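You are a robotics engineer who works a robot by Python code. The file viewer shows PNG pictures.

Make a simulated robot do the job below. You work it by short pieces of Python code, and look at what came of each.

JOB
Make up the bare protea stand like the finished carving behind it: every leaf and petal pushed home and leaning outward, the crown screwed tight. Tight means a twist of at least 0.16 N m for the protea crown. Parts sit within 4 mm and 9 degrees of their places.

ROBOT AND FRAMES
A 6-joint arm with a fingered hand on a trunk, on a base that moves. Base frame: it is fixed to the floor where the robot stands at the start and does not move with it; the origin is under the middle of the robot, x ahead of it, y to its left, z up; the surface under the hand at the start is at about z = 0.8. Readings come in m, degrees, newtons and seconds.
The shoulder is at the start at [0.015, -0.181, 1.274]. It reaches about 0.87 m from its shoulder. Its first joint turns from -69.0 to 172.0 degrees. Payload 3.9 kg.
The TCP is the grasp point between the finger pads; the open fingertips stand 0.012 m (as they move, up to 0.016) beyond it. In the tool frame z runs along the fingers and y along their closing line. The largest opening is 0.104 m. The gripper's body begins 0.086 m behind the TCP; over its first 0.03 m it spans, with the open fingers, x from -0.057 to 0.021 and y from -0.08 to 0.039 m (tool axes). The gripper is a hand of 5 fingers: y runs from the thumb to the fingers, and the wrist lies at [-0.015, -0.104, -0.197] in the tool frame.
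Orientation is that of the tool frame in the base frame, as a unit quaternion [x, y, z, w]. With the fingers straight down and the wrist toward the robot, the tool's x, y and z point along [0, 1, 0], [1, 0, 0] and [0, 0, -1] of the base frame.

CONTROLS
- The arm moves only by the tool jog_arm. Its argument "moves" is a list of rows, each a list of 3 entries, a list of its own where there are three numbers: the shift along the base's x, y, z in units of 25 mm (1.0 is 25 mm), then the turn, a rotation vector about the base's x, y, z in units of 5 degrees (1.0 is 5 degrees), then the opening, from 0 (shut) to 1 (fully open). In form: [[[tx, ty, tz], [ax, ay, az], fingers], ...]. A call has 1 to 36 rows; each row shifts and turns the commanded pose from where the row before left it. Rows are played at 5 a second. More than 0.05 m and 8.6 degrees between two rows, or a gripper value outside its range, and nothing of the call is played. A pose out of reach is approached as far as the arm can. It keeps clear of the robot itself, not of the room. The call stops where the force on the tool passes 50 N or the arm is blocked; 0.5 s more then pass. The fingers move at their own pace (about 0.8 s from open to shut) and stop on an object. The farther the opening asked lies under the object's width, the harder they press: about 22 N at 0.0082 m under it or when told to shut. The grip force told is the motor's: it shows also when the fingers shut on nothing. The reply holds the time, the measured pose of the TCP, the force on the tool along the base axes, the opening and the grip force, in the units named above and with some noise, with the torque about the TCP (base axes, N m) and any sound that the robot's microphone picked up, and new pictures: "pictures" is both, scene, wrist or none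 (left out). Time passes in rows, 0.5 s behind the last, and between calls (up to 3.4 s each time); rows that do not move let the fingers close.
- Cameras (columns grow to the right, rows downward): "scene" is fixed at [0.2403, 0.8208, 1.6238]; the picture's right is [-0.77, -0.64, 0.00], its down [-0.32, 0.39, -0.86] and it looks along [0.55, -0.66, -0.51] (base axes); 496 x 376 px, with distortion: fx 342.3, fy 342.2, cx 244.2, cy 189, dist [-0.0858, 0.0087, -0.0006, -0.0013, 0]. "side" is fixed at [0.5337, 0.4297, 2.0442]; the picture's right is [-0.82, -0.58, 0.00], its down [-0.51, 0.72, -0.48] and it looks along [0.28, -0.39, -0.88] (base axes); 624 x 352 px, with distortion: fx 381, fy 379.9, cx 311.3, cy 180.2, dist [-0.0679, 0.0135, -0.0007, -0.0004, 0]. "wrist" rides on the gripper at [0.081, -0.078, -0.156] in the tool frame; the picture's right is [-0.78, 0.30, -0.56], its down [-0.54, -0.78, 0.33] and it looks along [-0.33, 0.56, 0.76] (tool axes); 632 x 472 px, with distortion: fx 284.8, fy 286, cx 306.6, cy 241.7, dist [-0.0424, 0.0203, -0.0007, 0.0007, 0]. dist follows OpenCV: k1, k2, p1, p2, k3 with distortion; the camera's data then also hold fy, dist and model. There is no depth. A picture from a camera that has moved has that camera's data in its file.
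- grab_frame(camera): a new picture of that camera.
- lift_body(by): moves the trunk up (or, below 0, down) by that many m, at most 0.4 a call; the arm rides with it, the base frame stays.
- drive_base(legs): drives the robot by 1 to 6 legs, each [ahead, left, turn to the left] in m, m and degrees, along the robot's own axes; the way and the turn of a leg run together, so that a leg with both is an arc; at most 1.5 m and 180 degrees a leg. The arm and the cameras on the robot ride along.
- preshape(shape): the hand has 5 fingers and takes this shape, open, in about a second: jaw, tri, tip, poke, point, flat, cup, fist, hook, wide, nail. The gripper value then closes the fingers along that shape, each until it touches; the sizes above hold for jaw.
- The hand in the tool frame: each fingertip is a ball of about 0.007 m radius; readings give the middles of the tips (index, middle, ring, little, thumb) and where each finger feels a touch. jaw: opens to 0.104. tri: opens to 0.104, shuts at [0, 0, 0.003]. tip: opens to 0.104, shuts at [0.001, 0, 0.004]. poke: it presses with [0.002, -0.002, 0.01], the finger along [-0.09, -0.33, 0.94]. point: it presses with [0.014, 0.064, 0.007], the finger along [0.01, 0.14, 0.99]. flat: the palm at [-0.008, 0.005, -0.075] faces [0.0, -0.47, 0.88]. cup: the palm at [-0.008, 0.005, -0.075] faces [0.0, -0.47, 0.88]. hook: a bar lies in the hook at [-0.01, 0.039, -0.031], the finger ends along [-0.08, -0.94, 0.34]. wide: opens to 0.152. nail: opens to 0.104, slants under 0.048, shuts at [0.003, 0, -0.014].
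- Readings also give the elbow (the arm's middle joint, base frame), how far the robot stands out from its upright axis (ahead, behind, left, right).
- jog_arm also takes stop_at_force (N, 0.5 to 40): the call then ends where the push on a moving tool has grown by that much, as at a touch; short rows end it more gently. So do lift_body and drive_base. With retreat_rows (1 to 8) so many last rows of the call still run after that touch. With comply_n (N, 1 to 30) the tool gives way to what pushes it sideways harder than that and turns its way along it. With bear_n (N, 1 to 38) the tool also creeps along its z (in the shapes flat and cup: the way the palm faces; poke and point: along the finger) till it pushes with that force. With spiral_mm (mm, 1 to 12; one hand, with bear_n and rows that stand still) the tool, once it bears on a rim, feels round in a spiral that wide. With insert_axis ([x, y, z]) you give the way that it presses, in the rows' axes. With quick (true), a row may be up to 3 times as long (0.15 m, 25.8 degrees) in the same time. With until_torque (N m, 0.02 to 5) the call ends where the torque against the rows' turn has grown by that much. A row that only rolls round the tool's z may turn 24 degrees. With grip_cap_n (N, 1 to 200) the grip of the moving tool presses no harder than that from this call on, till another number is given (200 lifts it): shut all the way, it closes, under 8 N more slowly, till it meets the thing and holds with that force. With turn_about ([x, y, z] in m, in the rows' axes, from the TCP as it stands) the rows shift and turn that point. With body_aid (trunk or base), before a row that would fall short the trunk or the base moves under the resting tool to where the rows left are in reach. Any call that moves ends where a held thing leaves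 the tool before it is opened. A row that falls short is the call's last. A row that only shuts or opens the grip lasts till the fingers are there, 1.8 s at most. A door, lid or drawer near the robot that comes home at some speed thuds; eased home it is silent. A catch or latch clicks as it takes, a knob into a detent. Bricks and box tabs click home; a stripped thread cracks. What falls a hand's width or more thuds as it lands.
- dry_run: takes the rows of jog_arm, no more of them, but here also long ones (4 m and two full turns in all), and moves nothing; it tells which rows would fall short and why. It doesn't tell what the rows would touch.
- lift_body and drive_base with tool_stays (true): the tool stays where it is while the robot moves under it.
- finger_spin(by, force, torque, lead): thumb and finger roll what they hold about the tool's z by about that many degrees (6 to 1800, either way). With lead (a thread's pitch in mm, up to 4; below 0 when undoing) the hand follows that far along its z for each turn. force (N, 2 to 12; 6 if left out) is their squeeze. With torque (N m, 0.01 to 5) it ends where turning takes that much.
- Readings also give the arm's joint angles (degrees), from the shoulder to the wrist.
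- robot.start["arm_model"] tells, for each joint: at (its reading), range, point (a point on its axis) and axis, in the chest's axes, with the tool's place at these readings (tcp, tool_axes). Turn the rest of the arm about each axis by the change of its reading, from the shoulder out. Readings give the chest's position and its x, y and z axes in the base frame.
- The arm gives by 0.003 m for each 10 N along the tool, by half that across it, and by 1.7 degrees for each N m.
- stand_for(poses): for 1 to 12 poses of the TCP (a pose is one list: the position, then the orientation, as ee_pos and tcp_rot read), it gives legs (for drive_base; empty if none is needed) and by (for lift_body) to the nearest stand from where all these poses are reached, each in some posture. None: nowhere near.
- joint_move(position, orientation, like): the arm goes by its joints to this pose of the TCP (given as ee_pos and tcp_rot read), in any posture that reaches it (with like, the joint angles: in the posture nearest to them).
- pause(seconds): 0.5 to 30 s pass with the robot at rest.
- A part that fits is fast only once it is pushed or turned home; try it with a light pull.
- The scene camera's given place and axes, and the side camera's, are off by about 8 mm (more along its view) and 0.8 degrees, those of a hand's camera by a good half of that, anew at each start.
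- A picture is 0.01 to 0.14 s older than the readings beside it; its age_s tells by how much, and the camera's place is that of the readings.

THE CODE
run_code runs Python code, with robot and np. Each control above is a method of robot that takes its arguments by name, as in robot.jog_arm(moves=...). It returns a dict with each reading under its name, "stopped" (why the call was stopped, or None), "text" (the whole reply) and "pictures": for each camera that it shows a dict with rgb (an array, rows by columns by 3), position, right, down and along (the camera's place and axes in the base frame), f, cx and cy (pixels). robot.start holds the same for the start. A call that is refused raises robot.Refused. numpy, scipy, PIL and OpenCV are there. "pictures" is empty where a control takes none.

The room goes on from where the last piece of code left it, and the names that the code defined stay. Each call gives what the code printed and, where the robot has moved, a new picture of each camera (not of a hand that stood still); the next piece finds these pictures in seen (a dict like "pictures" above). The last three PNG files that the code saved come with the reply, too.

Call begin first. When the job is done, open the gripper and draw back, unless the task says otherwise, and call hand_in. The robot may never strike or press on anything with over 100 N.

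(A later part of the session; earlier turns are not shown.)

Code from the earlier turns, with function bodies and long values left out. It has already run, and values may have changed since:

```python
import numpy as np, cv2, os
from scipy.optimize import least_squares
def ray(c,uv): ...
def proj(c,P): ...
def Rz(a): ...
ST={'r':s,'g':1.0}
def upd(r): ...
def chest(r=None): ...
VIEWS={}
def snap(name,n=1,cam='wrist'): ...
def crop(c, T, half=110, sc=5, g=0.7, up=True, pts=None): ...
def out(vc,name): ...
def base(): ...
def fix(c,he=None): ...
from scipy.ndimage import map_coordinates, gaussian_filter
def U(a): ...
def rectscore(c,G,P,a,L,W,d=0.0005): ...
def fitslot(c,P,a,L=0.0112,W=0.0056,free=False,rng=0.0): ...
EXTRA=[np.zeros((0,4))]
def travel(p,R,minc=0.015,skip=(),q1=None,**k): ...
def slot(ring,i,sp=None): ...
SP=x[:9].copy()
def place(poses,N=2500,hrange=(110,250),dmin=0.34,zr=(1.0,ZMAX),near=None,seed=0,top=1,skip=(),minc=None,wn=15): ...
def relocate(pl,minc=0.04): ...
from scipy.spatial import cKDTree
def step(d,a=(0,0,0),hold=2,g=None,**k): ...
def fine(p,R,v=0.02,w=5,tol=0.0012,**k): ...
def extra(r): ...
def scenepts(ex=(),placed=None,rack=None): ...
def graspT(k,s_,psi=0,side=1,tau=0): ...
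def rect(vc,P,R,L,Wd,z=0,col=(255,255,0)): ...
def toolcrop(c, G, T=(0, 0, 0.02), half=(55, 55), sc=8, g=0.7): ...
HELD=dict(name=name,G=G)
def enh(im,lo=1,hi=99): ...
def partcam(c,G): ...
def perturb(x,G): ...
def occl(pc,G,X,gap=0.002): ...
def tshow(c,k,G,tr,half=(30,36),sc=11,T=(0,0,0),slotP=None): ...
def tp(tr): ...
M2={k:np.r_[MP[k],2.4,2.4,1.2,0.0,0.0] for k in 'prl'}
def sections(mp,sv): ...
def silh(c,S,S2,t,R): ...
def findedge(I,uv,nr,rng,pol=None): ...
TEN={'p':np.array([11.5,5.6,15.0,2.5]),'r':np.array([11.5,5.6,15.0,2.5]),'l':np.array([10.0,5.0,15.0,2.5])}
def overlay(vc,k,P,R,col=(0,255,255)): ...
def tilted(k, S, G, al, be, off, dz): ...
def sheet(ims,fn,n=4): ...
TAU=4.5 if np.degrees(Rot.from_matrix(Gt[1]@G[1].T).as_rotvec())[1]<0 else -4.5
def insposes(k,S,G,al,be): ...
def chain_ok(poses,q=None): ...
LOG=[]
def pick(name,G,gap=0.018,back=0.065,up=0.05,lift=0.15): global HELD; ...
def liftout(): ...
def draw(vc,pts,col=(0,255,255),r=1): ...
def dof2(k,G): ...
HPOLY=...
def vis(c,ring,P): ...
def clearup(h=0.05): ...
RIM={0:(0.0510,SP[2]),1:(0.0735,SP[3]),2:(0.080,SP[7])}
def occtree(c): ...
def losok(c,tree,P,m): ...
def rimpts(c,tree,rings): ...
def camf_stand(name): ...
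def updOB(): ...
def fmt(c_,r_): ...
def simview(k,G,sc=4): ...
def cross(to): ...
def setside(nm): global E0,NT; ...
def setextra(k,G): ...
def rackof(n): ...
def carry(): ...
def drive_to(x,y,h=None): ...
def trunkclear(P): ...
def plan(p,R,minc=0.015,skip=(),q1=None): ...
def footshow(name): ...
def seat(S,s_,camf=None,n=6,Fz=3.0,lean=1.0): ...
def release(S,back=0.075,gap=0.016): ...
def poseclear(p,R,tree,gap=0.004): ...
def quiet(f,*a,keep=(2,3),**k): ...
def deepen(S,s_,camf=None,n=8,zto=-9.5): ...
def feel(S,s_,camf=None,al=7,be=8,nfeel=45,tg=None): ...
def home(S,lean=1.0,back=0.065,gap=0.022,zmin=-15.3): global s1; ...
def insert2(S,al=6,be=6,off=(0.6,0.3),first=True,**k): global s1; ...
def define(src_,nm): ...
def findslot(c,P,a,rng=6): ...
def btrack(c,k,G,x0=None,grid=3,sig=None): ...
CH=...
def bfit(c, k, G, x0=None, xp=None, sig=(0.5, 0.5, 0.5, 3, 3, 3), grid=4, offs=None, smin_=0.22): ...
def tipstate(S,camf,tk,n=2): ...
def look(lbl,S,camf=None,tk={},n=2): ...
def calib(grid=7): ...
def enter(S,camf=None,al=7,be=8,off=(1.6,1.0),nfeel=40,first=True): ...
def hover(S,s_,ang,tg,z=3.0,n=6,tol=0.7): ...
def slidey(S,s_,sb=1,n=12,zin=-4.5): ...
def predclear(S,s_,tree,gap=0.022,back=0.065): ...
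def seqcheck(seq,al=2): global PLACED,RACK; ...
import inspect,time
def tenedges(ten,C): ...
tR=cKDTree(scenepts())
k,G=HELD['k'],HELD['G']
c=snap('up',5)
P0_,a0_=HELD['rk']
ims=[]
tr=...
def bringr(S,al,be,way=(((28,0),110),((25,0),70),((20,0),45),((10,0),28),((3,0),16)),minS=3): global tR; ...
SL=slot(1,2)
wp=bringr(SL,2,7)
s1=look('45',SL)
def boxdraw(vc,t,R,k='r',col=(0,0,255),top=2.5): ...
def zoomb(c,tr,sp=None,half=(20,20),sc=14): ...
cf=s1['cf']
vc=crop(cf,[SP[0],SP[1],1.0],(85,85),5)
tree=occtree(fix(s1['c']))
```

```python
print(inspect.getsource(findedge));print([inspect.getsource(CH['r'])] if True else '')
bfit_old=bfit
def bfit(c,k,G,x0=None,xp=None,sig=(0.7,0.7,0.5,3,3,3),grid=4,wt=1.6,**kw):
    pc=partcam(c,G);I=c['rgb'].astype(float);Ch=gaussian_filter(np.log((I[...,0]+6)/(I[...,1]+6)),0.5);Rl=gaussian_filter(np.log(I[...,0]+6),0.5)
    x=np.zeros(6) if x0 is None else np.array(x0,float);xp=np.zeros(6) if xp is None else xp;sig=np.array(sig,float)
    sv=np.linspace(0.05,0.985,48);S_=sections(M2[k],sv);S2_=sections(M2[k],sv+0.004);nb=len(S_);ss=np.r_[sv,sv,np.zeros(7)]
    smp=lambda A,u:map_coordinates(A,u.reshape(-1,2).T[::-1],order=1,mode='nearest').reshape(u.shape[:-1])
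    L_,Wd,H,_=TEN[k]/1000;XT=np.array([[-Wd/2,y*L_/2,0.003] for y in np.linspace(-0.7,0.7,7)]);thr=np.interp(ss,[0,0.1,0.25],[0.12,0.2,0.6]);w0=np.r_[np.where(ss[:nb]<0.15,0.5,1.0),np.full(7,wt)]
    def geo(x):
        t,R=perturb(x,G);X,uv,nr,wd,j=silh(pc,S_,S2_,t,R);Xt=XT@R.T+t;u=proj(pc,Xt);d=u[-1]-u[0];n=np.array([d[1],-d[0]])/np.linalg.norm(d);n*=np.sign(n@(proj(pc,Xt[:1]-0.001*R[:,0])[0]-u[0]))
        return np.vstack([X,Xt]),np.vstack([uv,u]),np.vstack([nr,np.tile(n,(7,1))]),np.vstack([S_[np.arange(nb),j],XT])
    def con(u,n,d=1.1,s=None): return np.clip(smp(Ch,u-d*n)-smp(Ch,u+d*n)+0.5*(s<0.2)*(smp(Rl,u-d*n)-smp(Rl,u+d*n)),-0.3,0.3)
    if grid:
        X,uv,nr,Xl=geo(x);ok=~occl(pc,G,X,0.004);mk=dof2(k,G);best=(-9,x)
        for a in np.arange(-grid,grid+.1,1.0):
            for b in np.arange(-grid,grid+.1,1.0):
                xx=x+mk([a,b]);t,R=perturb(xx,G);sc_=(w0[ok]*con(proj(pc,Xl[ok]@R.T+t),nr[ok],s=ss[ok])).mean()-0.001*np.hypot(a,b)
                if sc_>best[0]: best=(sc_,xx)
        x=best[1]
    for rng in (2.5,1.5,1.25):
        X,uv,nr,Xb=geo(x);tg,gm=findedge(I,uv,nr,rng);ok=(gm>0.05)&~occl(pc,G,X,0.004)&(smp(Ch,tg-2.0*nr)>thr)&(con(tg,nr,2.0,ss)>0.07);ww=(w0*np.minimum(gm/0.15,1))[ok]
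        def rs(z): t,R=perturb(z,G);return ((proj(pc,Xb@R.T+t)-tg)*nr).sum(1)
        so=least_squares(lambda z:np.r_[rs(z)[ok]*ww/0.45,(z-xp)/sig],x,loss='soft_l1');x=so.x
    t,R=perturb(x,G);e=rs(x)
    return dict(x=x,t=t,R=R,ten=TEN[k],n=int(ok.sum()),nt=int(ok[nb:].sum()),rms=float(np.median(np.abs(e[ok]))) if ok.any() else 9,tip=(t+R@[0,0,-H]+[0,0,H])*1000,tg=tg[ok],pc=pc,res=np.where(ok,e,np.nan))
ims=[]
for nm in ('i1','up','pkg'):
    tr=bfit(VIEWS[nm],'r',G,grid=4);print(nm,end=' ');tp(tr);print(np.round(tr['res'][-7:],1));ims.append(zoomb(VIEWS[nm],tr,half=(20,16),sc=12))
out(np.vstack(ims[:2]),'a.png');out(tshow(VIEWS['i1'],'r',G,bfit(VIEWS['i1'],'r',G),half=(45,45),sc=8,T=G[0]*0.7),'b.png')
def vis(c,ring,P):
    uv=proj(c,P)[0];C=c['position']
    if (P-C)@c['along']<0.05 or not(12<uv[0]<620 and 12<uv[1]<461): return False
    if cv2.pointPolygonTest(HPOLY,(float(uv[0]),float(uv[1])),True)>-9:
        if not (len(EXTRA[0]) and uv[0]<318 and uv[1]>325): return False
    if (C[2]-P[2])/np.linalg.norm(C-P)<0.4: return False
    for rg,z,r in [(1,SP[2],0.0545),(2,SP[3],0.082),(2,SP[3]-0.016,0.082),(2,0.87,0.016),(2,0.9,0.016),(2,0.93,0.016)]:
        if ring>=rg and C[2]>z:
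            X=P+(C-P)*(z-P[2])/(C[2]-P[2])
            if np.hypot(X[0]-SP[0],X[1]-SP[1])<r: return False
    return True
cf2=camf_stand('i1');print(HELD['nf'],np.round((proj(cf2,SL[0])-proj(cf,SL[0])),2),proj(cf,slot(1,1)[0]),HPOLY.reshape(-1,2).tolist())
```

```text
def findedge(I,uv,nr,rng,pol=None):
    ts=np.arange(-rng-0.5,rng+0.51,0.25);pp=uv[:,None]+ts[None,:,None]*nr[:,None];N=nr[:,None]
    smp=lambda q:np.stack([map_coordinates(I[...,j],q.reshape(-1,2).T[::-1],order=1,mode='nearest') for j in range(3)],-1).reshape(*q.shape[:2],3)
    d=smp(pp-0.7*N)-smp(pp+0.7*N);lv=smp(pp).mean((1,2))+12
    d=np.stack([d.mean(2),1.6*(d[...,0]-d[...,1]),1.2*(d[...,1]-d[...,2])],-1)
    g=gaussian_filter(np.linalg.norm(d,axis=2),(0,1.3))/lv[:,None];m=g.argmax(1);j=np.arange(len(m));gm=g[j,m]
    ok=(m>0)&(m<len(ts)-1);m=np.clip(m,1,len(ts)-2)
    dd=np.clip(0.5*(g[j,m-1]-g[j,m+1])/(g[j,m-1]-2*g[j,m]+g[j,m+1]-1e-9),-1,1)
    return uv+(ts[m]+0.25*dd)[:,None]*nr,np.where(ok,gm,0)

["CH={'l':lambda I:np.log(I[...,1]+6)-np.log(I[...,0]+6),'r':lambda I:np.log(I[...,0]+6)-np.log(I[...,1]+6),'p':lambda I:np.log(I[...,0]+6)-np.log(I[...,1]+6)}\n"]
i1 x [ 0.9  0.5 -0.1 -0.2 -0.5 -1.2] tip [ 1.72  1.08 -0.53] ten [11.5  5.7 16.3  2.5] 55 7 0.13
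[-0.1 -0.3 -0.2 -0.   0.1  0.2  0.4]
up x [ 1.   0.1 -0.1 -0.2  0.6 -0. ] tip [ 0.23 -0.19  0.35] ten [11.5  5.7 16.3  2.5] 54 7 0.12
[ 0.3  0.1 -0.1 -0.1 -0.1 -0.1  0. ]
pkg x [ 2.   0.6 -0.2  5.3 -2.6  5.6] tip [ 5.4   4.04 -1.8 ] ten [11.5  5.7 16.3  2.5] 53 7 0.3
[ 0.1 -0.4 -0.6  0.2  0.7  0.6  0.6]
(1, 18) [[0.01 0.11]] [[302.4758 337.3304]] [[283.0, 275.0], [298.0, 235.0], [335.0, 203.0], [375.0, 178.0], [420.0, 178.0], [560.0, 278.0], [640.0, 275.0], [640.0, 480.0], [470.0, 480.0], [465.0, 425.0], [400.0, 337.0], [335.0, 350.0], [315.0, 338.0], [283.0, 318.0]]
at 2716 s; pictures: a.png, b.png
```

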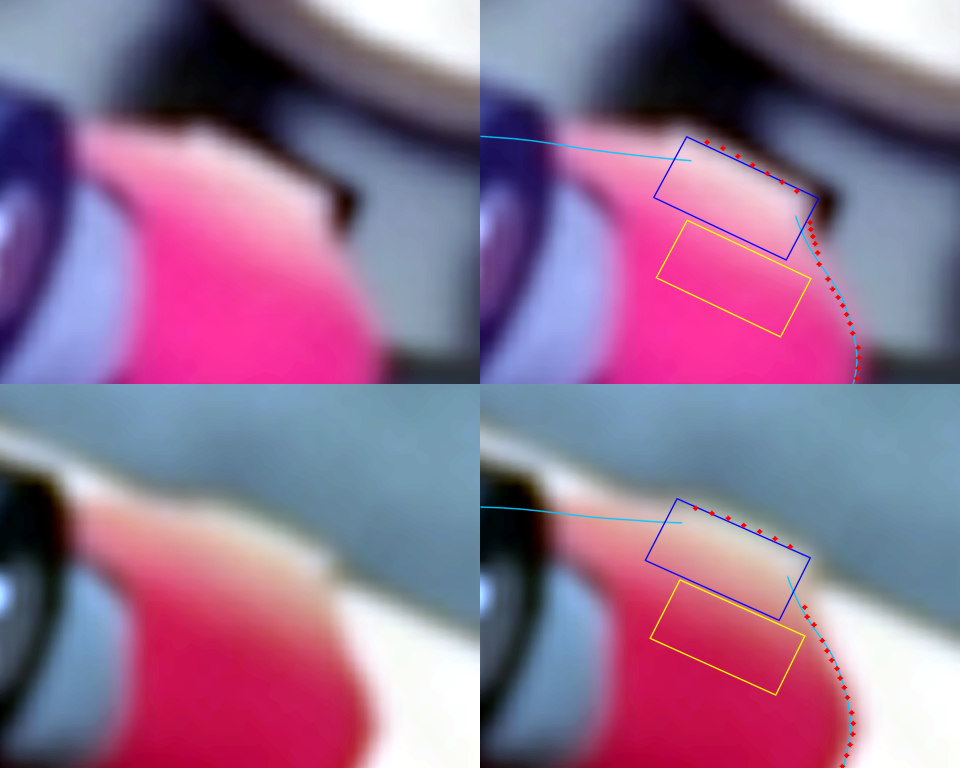

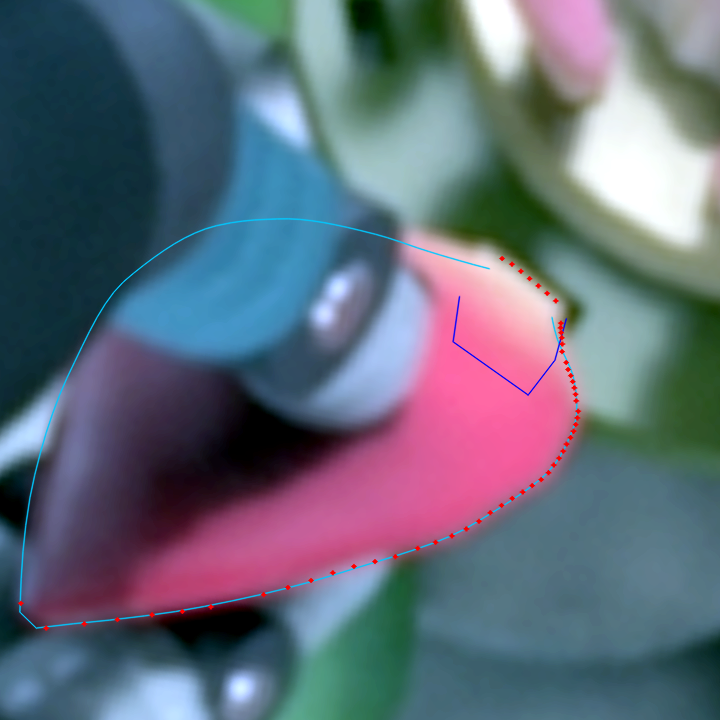

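```python
def look(lbl,S,camf=None,tk={},n=2):
    s_=tipstate(S,camf or camf_stand,tk,n);print(lbl,'nom',np.round(s_['nom'],1),'tip',np.round(s_['tip'],1),'ang',np.round(s_['ang'],1),'F',np.round(s_['F'],1),'cc',round(s_['tr']['conf'],2),s_['tr'].get('nt',''),HELD.get('nf'),extra(ST['r']) or '')
    if HELD.get('blind') is None:
        kw=dict(half=(15,18),sc=9,T=(0,0,-0.008));LOG.append(np.vstack([tshow(s_['c'],HELD['k'],HELD['Gc'],s_['tr'],slotP=s_['sp'],**kw),enh(toolcrop(s_['c'],HELD['Gc'],**kw)['rgb'])]))
    else:
        z=zoomb(s_['c'],s_['tr'],s_['sp'],half=(18,18),sc=7.5);w=z.shape[1]//2;LOG.append(np.vstack([z[:,w:],z[:,:w]]))
    return s_
for w in wp[3:]: fine(*w,stop_at_force=2.5)
LOG.clear();s1=look('16',SL)
print(poseclear(*tilted('r',SL,G,5,7,(0.6,0.3),3),tR))
s1=hover(SL,s1,(7,-5,0),(0.6,0.3),z=8);s1=hover(SL,s1,(7,-5,0),(0.6,0.3),z=3.5);sheet(LOG[-6:],'a.png',6)
```

```text
16 nom [ 1.4  0.  17.6] tip [ 2.4 -1.4 17.2] ang [ 5.2 -1.8 -0.4] F [-0.4  0.3 -0.8] cc 1.66 7 (1, 14) 
(18, 12, -21, 'stand')
hover nom [ 0.5  1.  16.9] tip [ 1.3 -0.7 16.6] ang [ 5.  -4.4 -0.4] F [ 0.1 -0.5  0. ] cc 1.63 7 (1, 14) 
hover nom [-0.3  1.   9.2] tip [ 0.5 -0.9  9. ] ang [ 4.7 -4.4 -0.6] F [-0.  -0.2 -0. ] cc 1.54 7 (1, 14) 
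hover nom [0.8 2.  9.4] tip [-0.1  2.7 10.3] ang [ 8.2 -2.9 -1.4] F [-0.2  0.1 -0.4] cc 1.57 7 (1, 13) 
hover nom [ 0.3  0.5 10.7] tip [-1.   0.7 11.6] ang [ 7.6 -4.4 -1.7] F [-0.3  0.1 -0.2] cc 1.57 3 (1, 13) 
hover nom [1.9 0.4 8.5] tip [1.  1.1 9.4] ang [ 8.2 -4.6 -1.3] F [ 0.   0.2 -0.2] cc 1.51 7 (1, 13) 
hover nom [ 1.2 -0.9  6. ] tip [0.6 0.1 6.7] ang [ 8.9 -4.8 -0.7] F [-0.2 -0.3  0.1] cc 1.51 7 (1, 13) 
hover nom [ 0.5 -0.9  4.1] tip [-0.1  0.1  4.8] ang [ 9.  -4.9 -0.3] F [-0.1 -0.2 -0. ] cc 1.51 7 (1, 13) 
hover nom [ 2.5 -0.1  4. ] tip [1.5 0.4 4.8] ang [ 6.6 -5.  -1. ] F [ 0.5  0.2 -0.1] cc 1.71 7 (1, 15) 
hover nom [ 1.6 -0.3  2.9] tip [ 1.8 -2.   2.8] ang [ 4.8 -5.8 -1. ] F [-0.3  0.3  0. ] cc 1.57 7 (1, 14) 
hover nom [0.3 2.2 3. ] tip [0.5 0.3 2.8] ang [ 6.5 -5.7 -1.1] F [ 0.1  0.  -0.1] cc 1.54 7 (1, 13)
at 2733 s; pictures: scene, wrist, side, a.png
```

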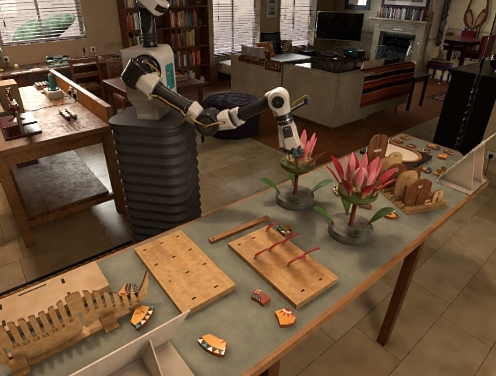

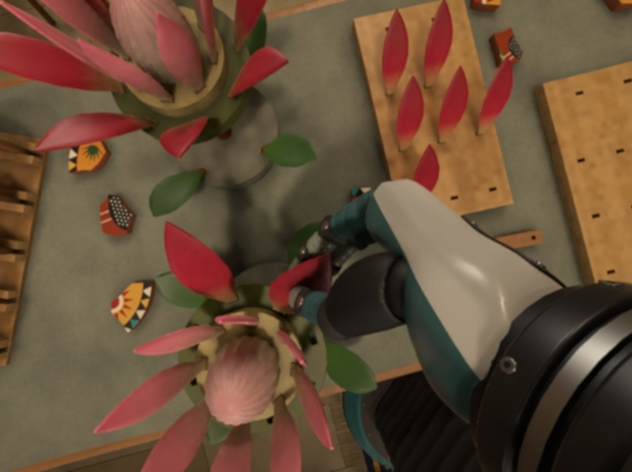

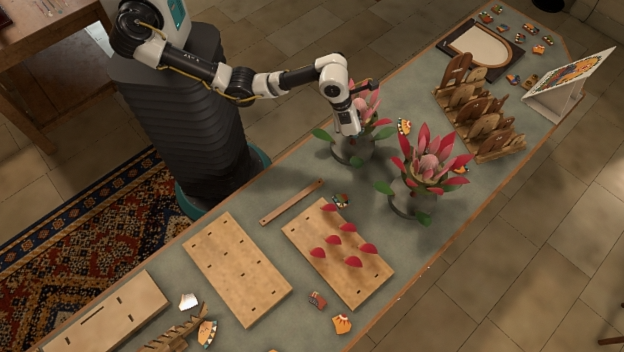

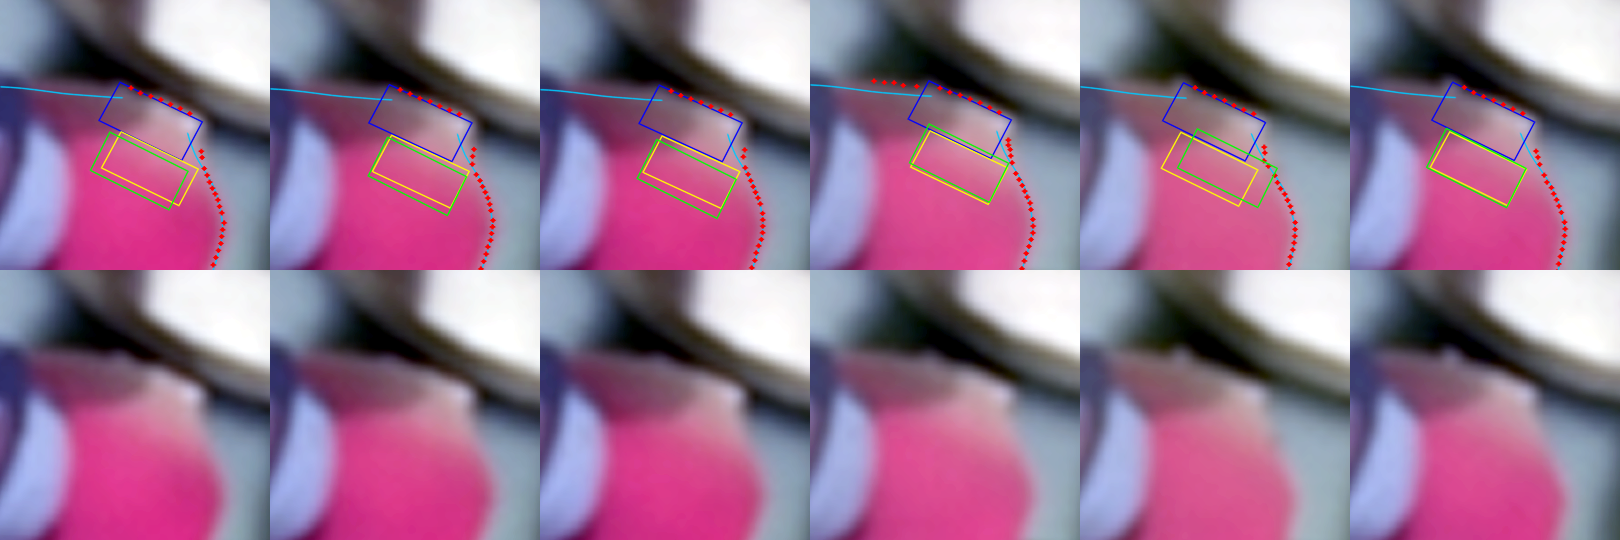

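```python
HELD['tg']=np.array([0.7,0.6]);LOG.clear()
s1=feel(SL,s1,None,5,7,nfeel=24);print(s1['ok']);sheet(LOG[-1::-3][::-1][-6:],'a.png',6)
```

```text
feel nom [0.1 1.9 2.3] tip [0.3 0.2 2.2] ang [ 6.8 -5.6 -0.9] F [-0.2 -0.3 -0.4] cc 1.57 7 (1, 13) 
feel nom [0.1 1.9 2.1] tip [0.3 0.2 2.1] ang [ 6.8 -5.6 -1. ] F [ 0.  -0.  -0.1] cc 1.54 7 (1, 13) 
feel nom [0.6 1.9 1.6] tip [0.7 0.1 1.5] ang [ 6.6 -5.6 -1.2] F [-0.1 -0.2 -0. ] cc 1.6 7 (1, 13) 
feel nom [0.9 1.8 0.6] tip [ 0.9 -0.1  0.5] ang [ 6.3 -5.6 -1.4] F [ 0.3 -0.3 -0.1] cc 1.66 7 (1, 13) 
feel nom [ 0.8  2.8 -0.7] tip [ 0.8  0.7 -0.7] ang [ 6.3 -5.6 -1.4] F [-0.3  0.3 -0.4] cc 1.74 7 (1, 13) 
feel nom [ 1.   1.7 -1.6] tip [ 0.8  0.1 -1.5] ang [ 6.7 -5.4 -1.3] F [ 0.2 -0.  -0. ] cc 1.71 7 (1, 13) 
feel nom [ 1.   1.7 -1.6] tip [ 0.8  0.  -1.6] ang [ 6.6 -5.5 -1.4] F [-0.3  0.1 -0.2] cc 1.71 7 (1, 13) 
feel nom [ 0.1  1.6 -2.8] tip [ 0.4  0.5 -2.8] ang [ 7.  -5.7 -1.3] F [ 0.1  0.4 -0.2] cc 1.66 7 (1, 13) 
feel nom [ 1.3  2.6 -4. ] tip [ 0.6  0.8 -3.8] ang [ 6.6 -5.  -1.3] F [-0.1  0.1 -0.1] cc 1.6 7 (1, 13) 
deep nom [ 1.   2.5 -4.1] tip [ 0.5  0.9 -3.5] ang [ 3.4 -2.4 -2.1] F [ 0.1 -0.2 -0.1] cc 1.6 7 (1, 17) 
deep nom [ 0.4  2.8 -4.3] tip [ 0.2  0.4 -3.8] ang [-0.  -0.9 -2.9] F [ 0.2  0.2 -0.4] cc 1.66 7 (2, 13) 
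deep nom [ 0.9  2.9 -5. ] tip [ 0.3  0.3 -4.3] ang [-0.1 -0.6 -2.8] F [-0.2  0.1  0. ] cc 1.71 7 (2, 15) 
deep nom [ 0.6  2.9 -6.6] tip [ 0.4  0.4 -6.1] ang [ 0.2 -0.9 -2.5] F [0.  0.  0.4] cc 1.69 7 (2, 14) 
deep nom [ 0.6  3.  -8.2] tip [ 0.   0.6 -7.4] ang [ 1.1 -0.6 -1.3] F [-0.  -0.2  0. ] cc 1.66 7 (2, 12) 
deep nom [ 0.3  2.7 -8.8] tip [ 0.1  0.4 -8.2] ang [ 0.6 -0.8 -1.4] F [-0.2 -0.1 -0.1] cc 1.66 7 (2, 15) 
deep nom [  0.7   2.6 -10.1] tip [-0.   0.4 -9.1] ang [ 0.5 -0.4 -1.5] F [ 0.3 -0.  -0.2] cc 1.69 7 (2, 14) 
deep nom [ -0.    2.6 -12.3] tip [  0.4   1.1 -12. ] ang [ 0.8 -1.1 -1.6] F [ 0.3  0.  -0.4] cc 1.6 7 (2, 13) 
True
at 2752 s; pictures: scene, wrist, side, a.png
```

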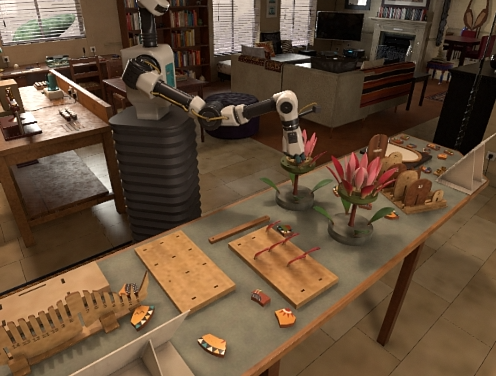

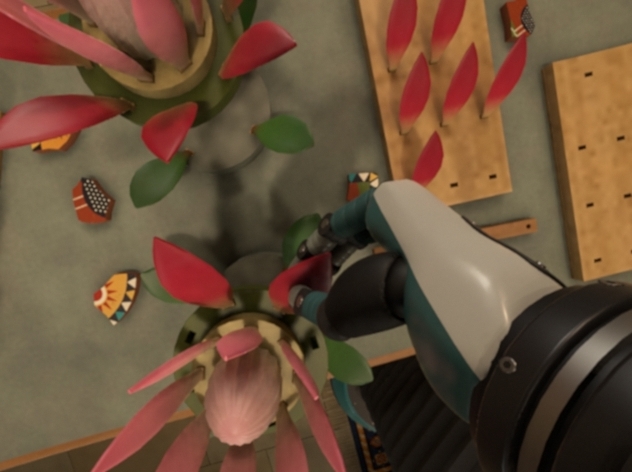

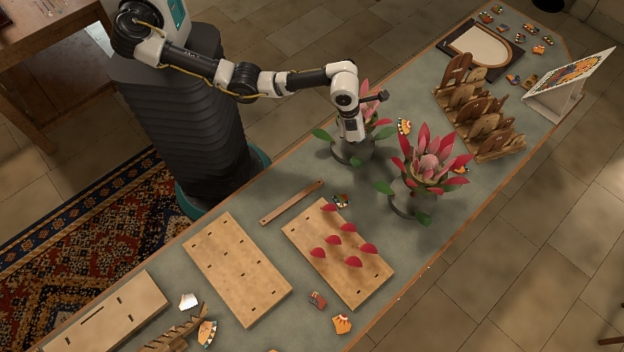

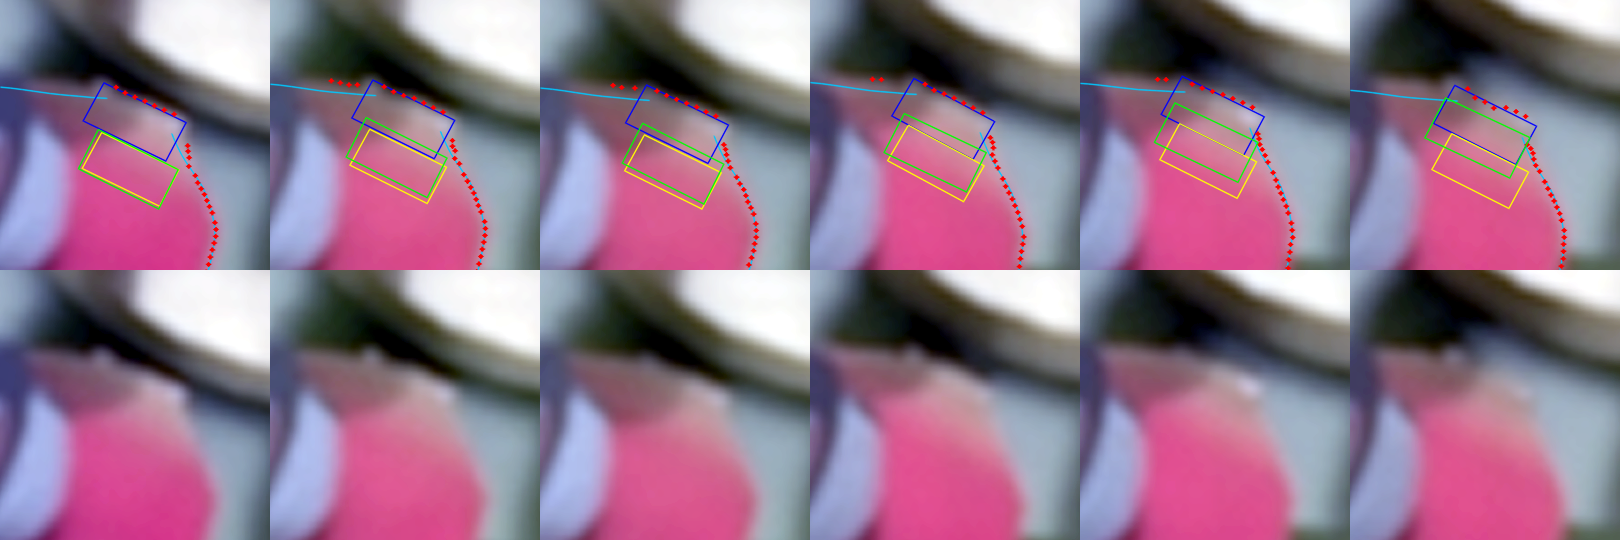

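```python
pc_=predclear(SL,s1,tR,gap=0.018,back=0.06);print(pc_);assert min(pc_)>6
home(SL,lean=0.65,back=0.06,gap=0.018,zmin=-15.5)
```

```text
[25, 23, 38, 54]
... 3 more
push nom [  1.2   2.4 -17.2] tip [  0.6   1.3 -16.4] ang [ 1.9 -0.4 -0.2] F [-0.   0.2  0.8] cc 1.69 7 (2, 15) 
push nom [  1.9   2.5 -17.7] tip [  0.4   1.2 -16.4] ang [ 1.8  0.1 -0. ] F [0.5 0.3 2.3] cc 1.63 7 (2, 16) 
push nom [  1.8   2.6 -17.9] tip [  0.5   1.3 -16.6] ang [2.  0.  0.2] F [1.1 0.3 3.7] cc 1.63 7 (2, 16) 
seat nom [  1.7   2.6 -17.8] tip [  0.8   1.6 -16.6] ang [ 2.3 -0.2  0.2] F [1.5 0.3 3.8] cc 1.6 7 (2, 16) 
seat nom [  1.1   3.2 -17.6] tip [  0.8   1.5 -16.9] ang [ 1.6 -0.6 -0.1] F [1.4 0.1 3. ] cc 1.71 7 (2, 16) 
seat nom [  1.    3.1 -17.6] tip [  1.    1.7 -17. ] ang [ 2.  -0.7  0. ] F [2.  0.3 3.8] cc 1.69 7 (2, 16) 
seat nom [  0.9   3.2 -17.6] tip [  1.    1.8 -16.9] ang [ 1.9 -0.8 -0.1] F [2.2 0.3 3.9] cc 1.6 7 (2, 16)
at 2768 s; pictures: scene, wrist, side, b.png
```

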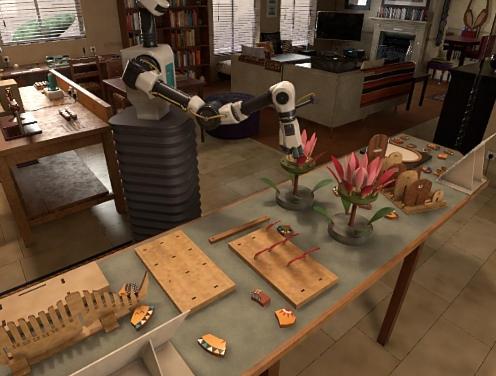

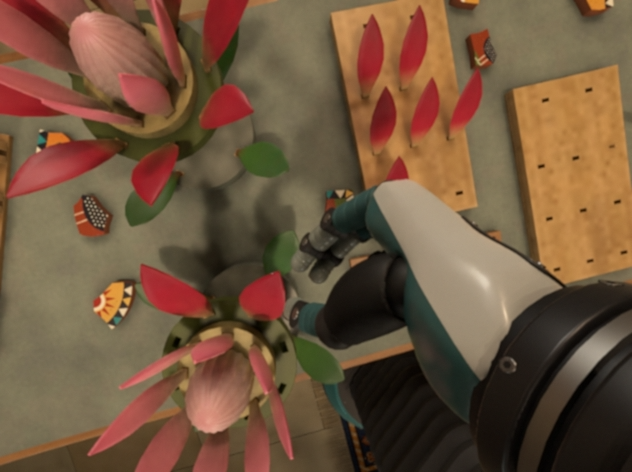

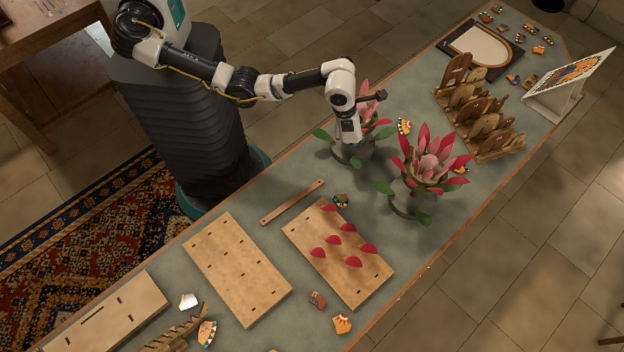

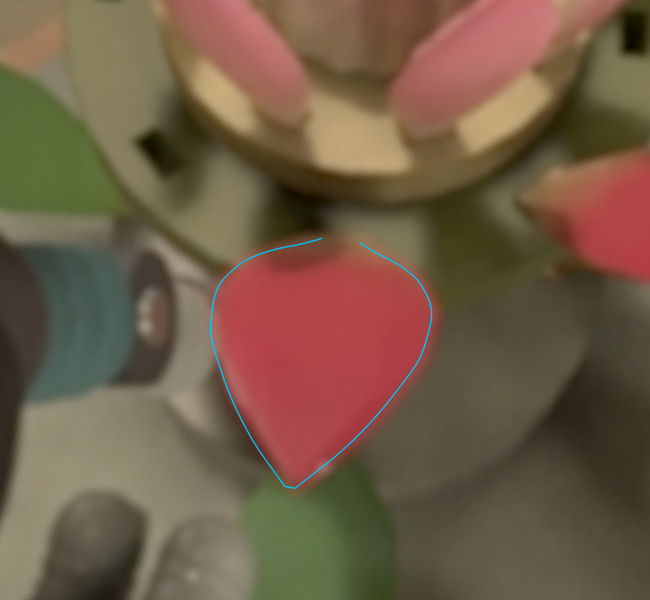

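```python
print(clearup(0.05));setside('far');updOB()
Gx=graspT('r',0.63,15,1,TAU)
ims=pick('r0',Gx,gap=0.018,up=0.03,lift=0.08);out(np.hstack(ims),'a.png')
```

```text
(np.float64(0.02240035960315579), 'or1')
base [   1.4276   -0.2045 -151.3   ] 1.347 S 6.3
pre 0.2 x [-1.3  1.  -0.   0.1 -0.2  0.3] tip [-0.89  0.75 -0.3 ] ten [11.5  5.7 16.3  2.5] 56 0 0.08
at x [ 0.2 -1.4  0.   0.  -0.1  0.3] tip [ 0.28 -1.57 -0.06] ten [11.5  5.7 16.3  2.5] 29 0 0.11
grip 8.1 [ 0.76 -0.11  0.75] [[0.0078, 0.0018, 0.004], [-0.0082, 0.002, 0.0032], None, None, [0.0002, -0.0044, 0.0041]]
out [[0.0084, 0.0012, 0.0038], [-0.0076, 0.0012, 0.0033], None, None, [0.0002, -0.0041, 0.0038]]
lifted x [ 0.7 -0.5 -0.1  2.4 -1.4  0.9] tip [ 2.55  2.25 -0.96] ten [11.5  5.7 16.3  2.5] 32 0 0.16
at 2794 s; pictures: scene, wrist, side, a.png
```

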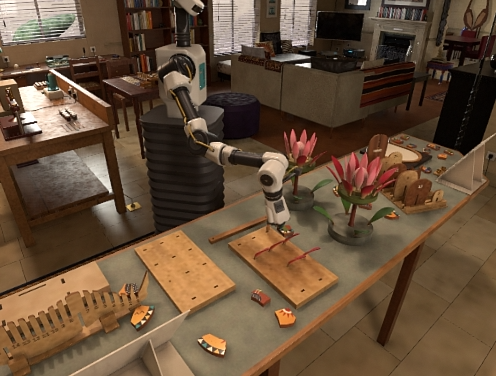

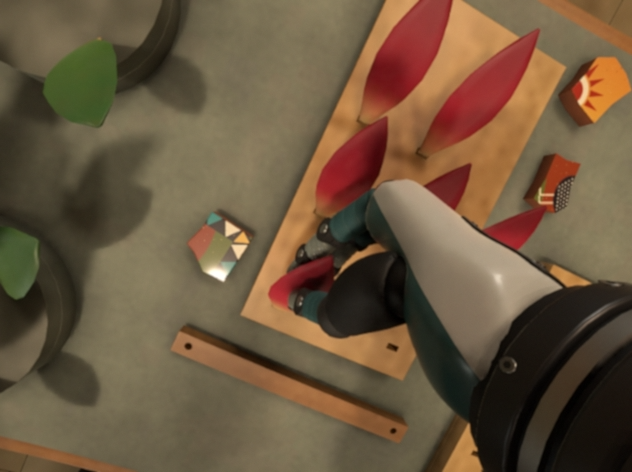

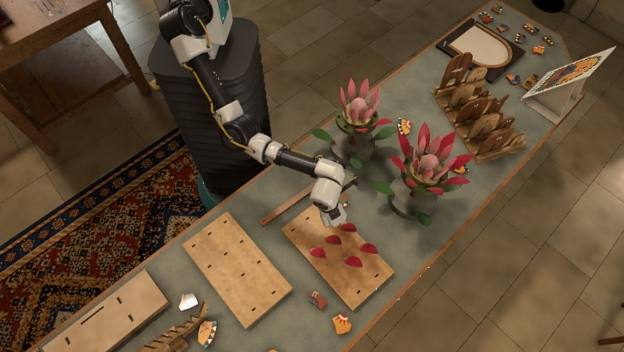

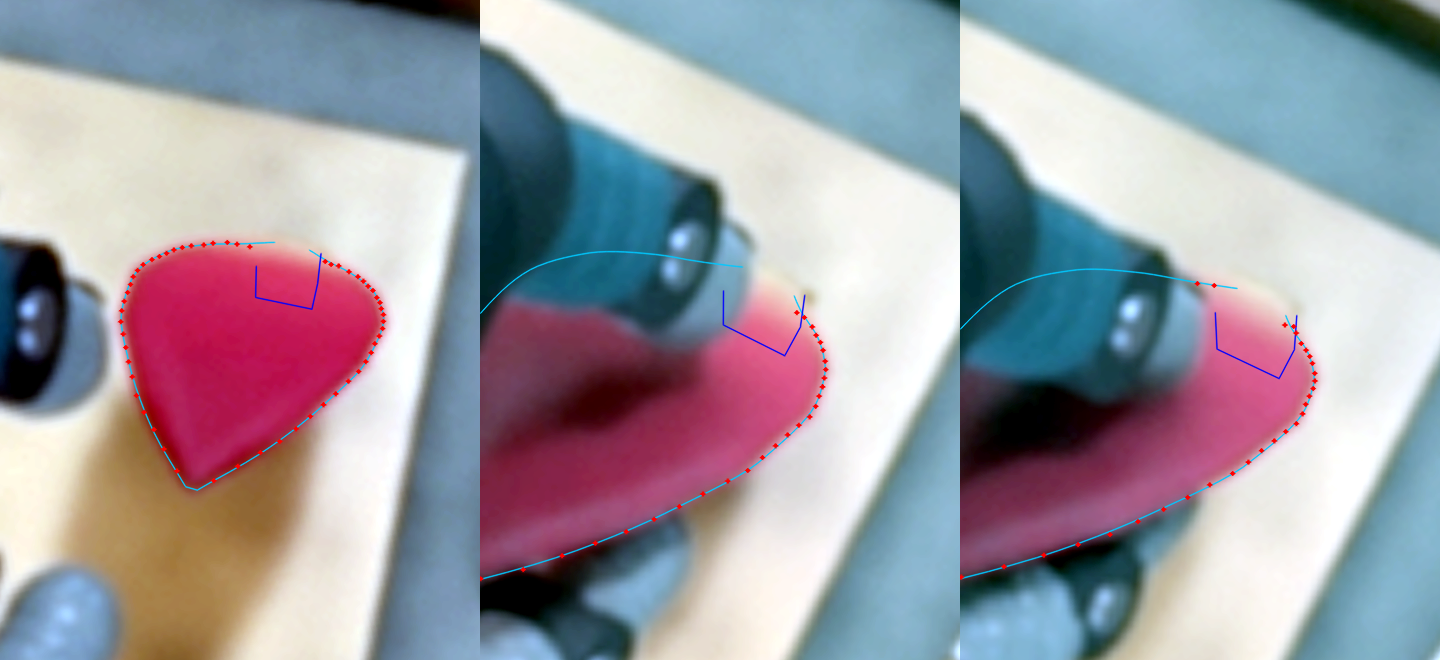

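```python
liftout();updOB();k,G=HELD['k'],HELD['G']
HELD['blind']=np.array([0,-0.0005,0]);HELD['Gc']=HELD['G']
SL=slot(1,1);wp=bringr(SL,4,7)
im=calib();LOG.clear();s1=look('45',SL)
for w in wp[3:]: fine(*w,stop_at_force=2.5)
s1=look('16',SL);assert np.abs(s1['tip'][:2]).max()<9
s1=hover(SL,s1,(7,-5,0),(0.6,0.3),z=8,n=3);s1=hover(SL,s1,(7,-5,0),(0.6,0.3),z=3.5,n=4);sheet(LOG[:2]+LOG[-3:],'a.png',5);out(im,'b.png')
```

```text
up [[0.0077, 0.0021, 0.0045], [-0.008, 0.002, 0.0042], None, None, [0.0002, -0.0037, 0.0034]]
way [(84, 32), (57, 24), (42, 23), (30, 18), (22, 15)]
S 6.9 (np.float64(0.11503905423558963), 'op3')
[   1.6681   -0.2688 -151.6   ] 1.3471
margin 7.697646190463445
cal x [ 0.   0.1 -0.1  0.6 -0.8  1.2] tip [ 1.13  0.13 -0.65] ten [11.5  5.7 16.3  2.5] 59 7 0.16
45 nom [19.5  1.6 45.9] tip [20.7  1.3 45.3] ang [ 7.7 -4.8  1.6] F [-0.1 -0.2 -0.1] cc 1.69 7 (1, 14) 
16 nom [ 2.1 -0.2 17.2] tip [ 5.1  0.7 15.9] ang [ 8.8 -6.3  1.8] F [ 0.1  0.1 -0.4] cc 1.66 7 (1, 13) 
hover nom [-2.  -1.1 16.3] tip [ 1.6 -0.1 14.9] ang [ 8.9 -6.5  2. ] F [-0.4  0.3 -0.3] cc 1.54 6 (1, 10) 
hover nom [-1.8  0.6 17.5] tip [ 1.   1.8 16.5] ang [ 9.2 -5.   0.6] F [-0.4 -0.2 -0.1] cc 1.49 3 (1, 12) 
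hover nom [-2.5 -0.4 18.2] tip [ 2.5  2.3 16.6] ang [ 9.4 -6.2  3. ] F [-0.2 -0.4  0. ] cc 1.4 3 (1, 11) 
hover nom [-3.7 -1.6 18.3] tip [ 3.2  2.  16.5] ang [ 8.5 -7.4  1.8] F [ 0.1  0.1 -0. ] cc 1.49 7 (0, 12) 
hover nom [-5.2 -3.5 18. ] tip [ 1.  -0.2 16. ] ang [ 8.1 -5.1  1.4] F [-0.3 -0.  -0.3] cc 1.49 7 (0, 9) 
hover nom [-5.9 -3.   9.1] tip [0.6 0.7 7. ] ang [ 8.5 -5.2  1.7] F [-0.3 -0.3 -0.1] cc 1.51 7 (0, 11) 
hover nom [-5.6 -3.2  4.9] tip [1.2 0.5 2.7] ang [ 8.6 -5.5  1.7] F [0.1 0.1 0.2] cc 1.46 6 (1, 10)
at 2825 s; pictures: scene, wrist, side, a.png, b.png
```

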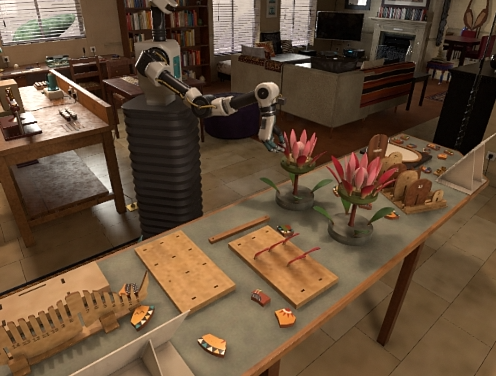

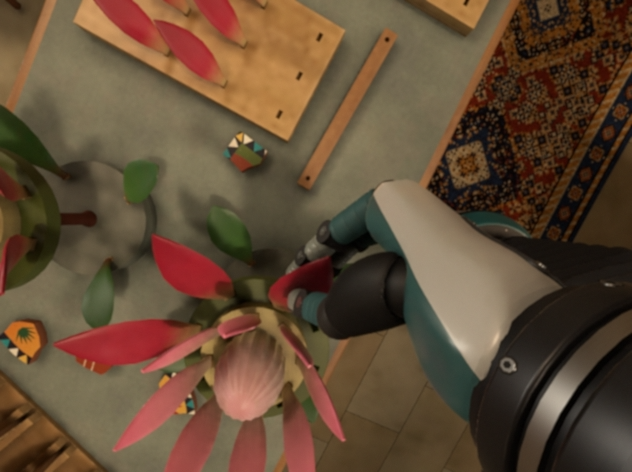

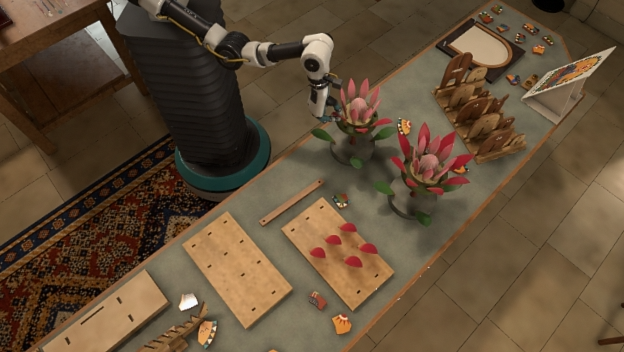

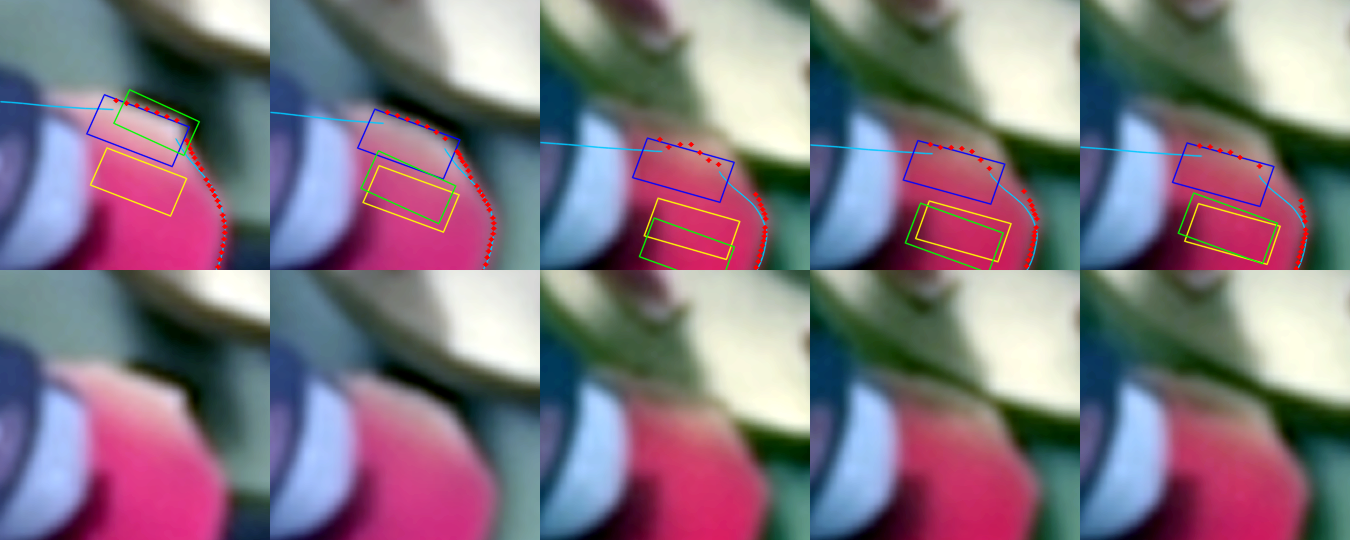

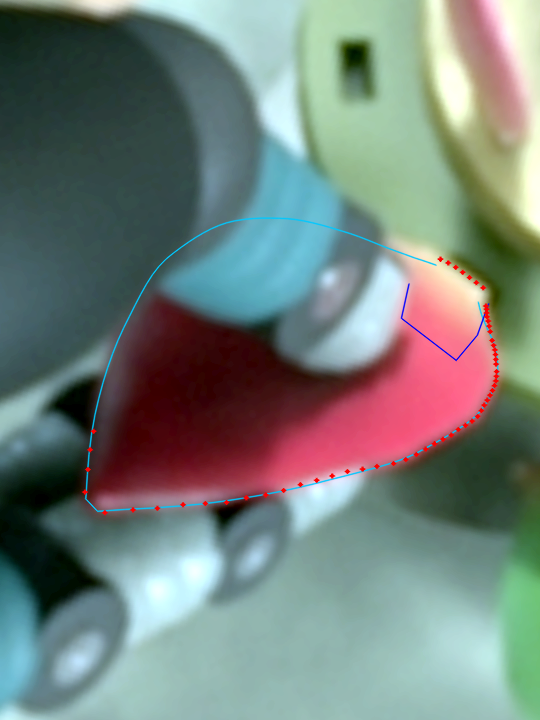

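```python
import copy
cbad=copy.copy(VIEWS['i1'])
step(Rz(SL[1])@[4.5,1.5,3],hold=3)
xc=bfit(VIEWS['cal'],'r',G,grid=4)['x'];HELD['xb']=xc;LOG.clear();s1=look('back',SL)
def prof(c,x):
    pc=partcam(c,G);t,R=perturb(x,G);I=c['rgb'].astype(float);o=[]
    for dx in np.arange(-6,9.1,1.0):
        X=np.array([[-0.00285+dx/1000,y,0.003] for y in (-0.003,0,0.003)])@R.T+t;u=proj(pc,X);v=np.array([map_coordinates(I[...,j],u.T[::-1],order=1).mean() for j in range(3)]);o.append((int(v[0]),round(np.log((v[0]+6)/(v[1]+6)),2)))
    return o
for c_ in (VIEWS['cal'],cbad,VIEWS['i1']): print([(a,float(b)) for a,b in prof(c_,xc)])
tr=bfit(cbad,'r',G,x0=xc,grid=0);tp(tr)
out(np.vstack([zoomb(cbad,tr,half=(22,16),sc=12),zoomb(s1['c'],s1['tr'],s1['sp'],half=(22,16),sc=12)]),'a.png')
```

```text
back nom [-0.5 -1.1  7.5] tip [1.7 0.  6.5] ang [ 5.3 -3.  -2. ] F [ 0.1  0.3 -0.3] cc 1.69 7 (1, 11) 
[(35, 0.09), (40, 0.08), (44, 0.08), (46, 0.09), (47, 0.16), (61, 0.25), (101, 0.29), (140, 0.32), (155, 0.38), (157, 0.47), (156, 0.56), (156, 0.66), (156, 0.77), (154, 0.87), (153, 0.98), (152, 1.02)]
[(118, 0.24), (109, 0.24), (102, 0.25), (94, 0.24), (79, 0.25), (60, 0.28), (58, 0.3), (74, 0.3), (90, 0.33), (95, 0.39), (98, 0.47), (106, 0.56), (115, 0.65), (121, 0.74), (124, 0.84), (126, 0.9)]
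[(97, 0.24), (70, 0.26), (56, 0.27), (53, 0.24), (51, 0.24), (46, 0.28), (51, 0.33), (79, 0.33), (105, 0.35), (116, 0.41), (122, 0.49), (126, 0.58), (129, 0.68), (132, 0.78), (134, 0.88), (134, 0.93)]
x [ 0.  -0.2 -0.1  2.3 -1.5  1.8] tip [ 2.13  1.75 -1.1 ] ten [11.5  5.7 16.3  2.5] 58 6 0.14
at 2826 s; pictures: scene, wrist, side, a.png
```

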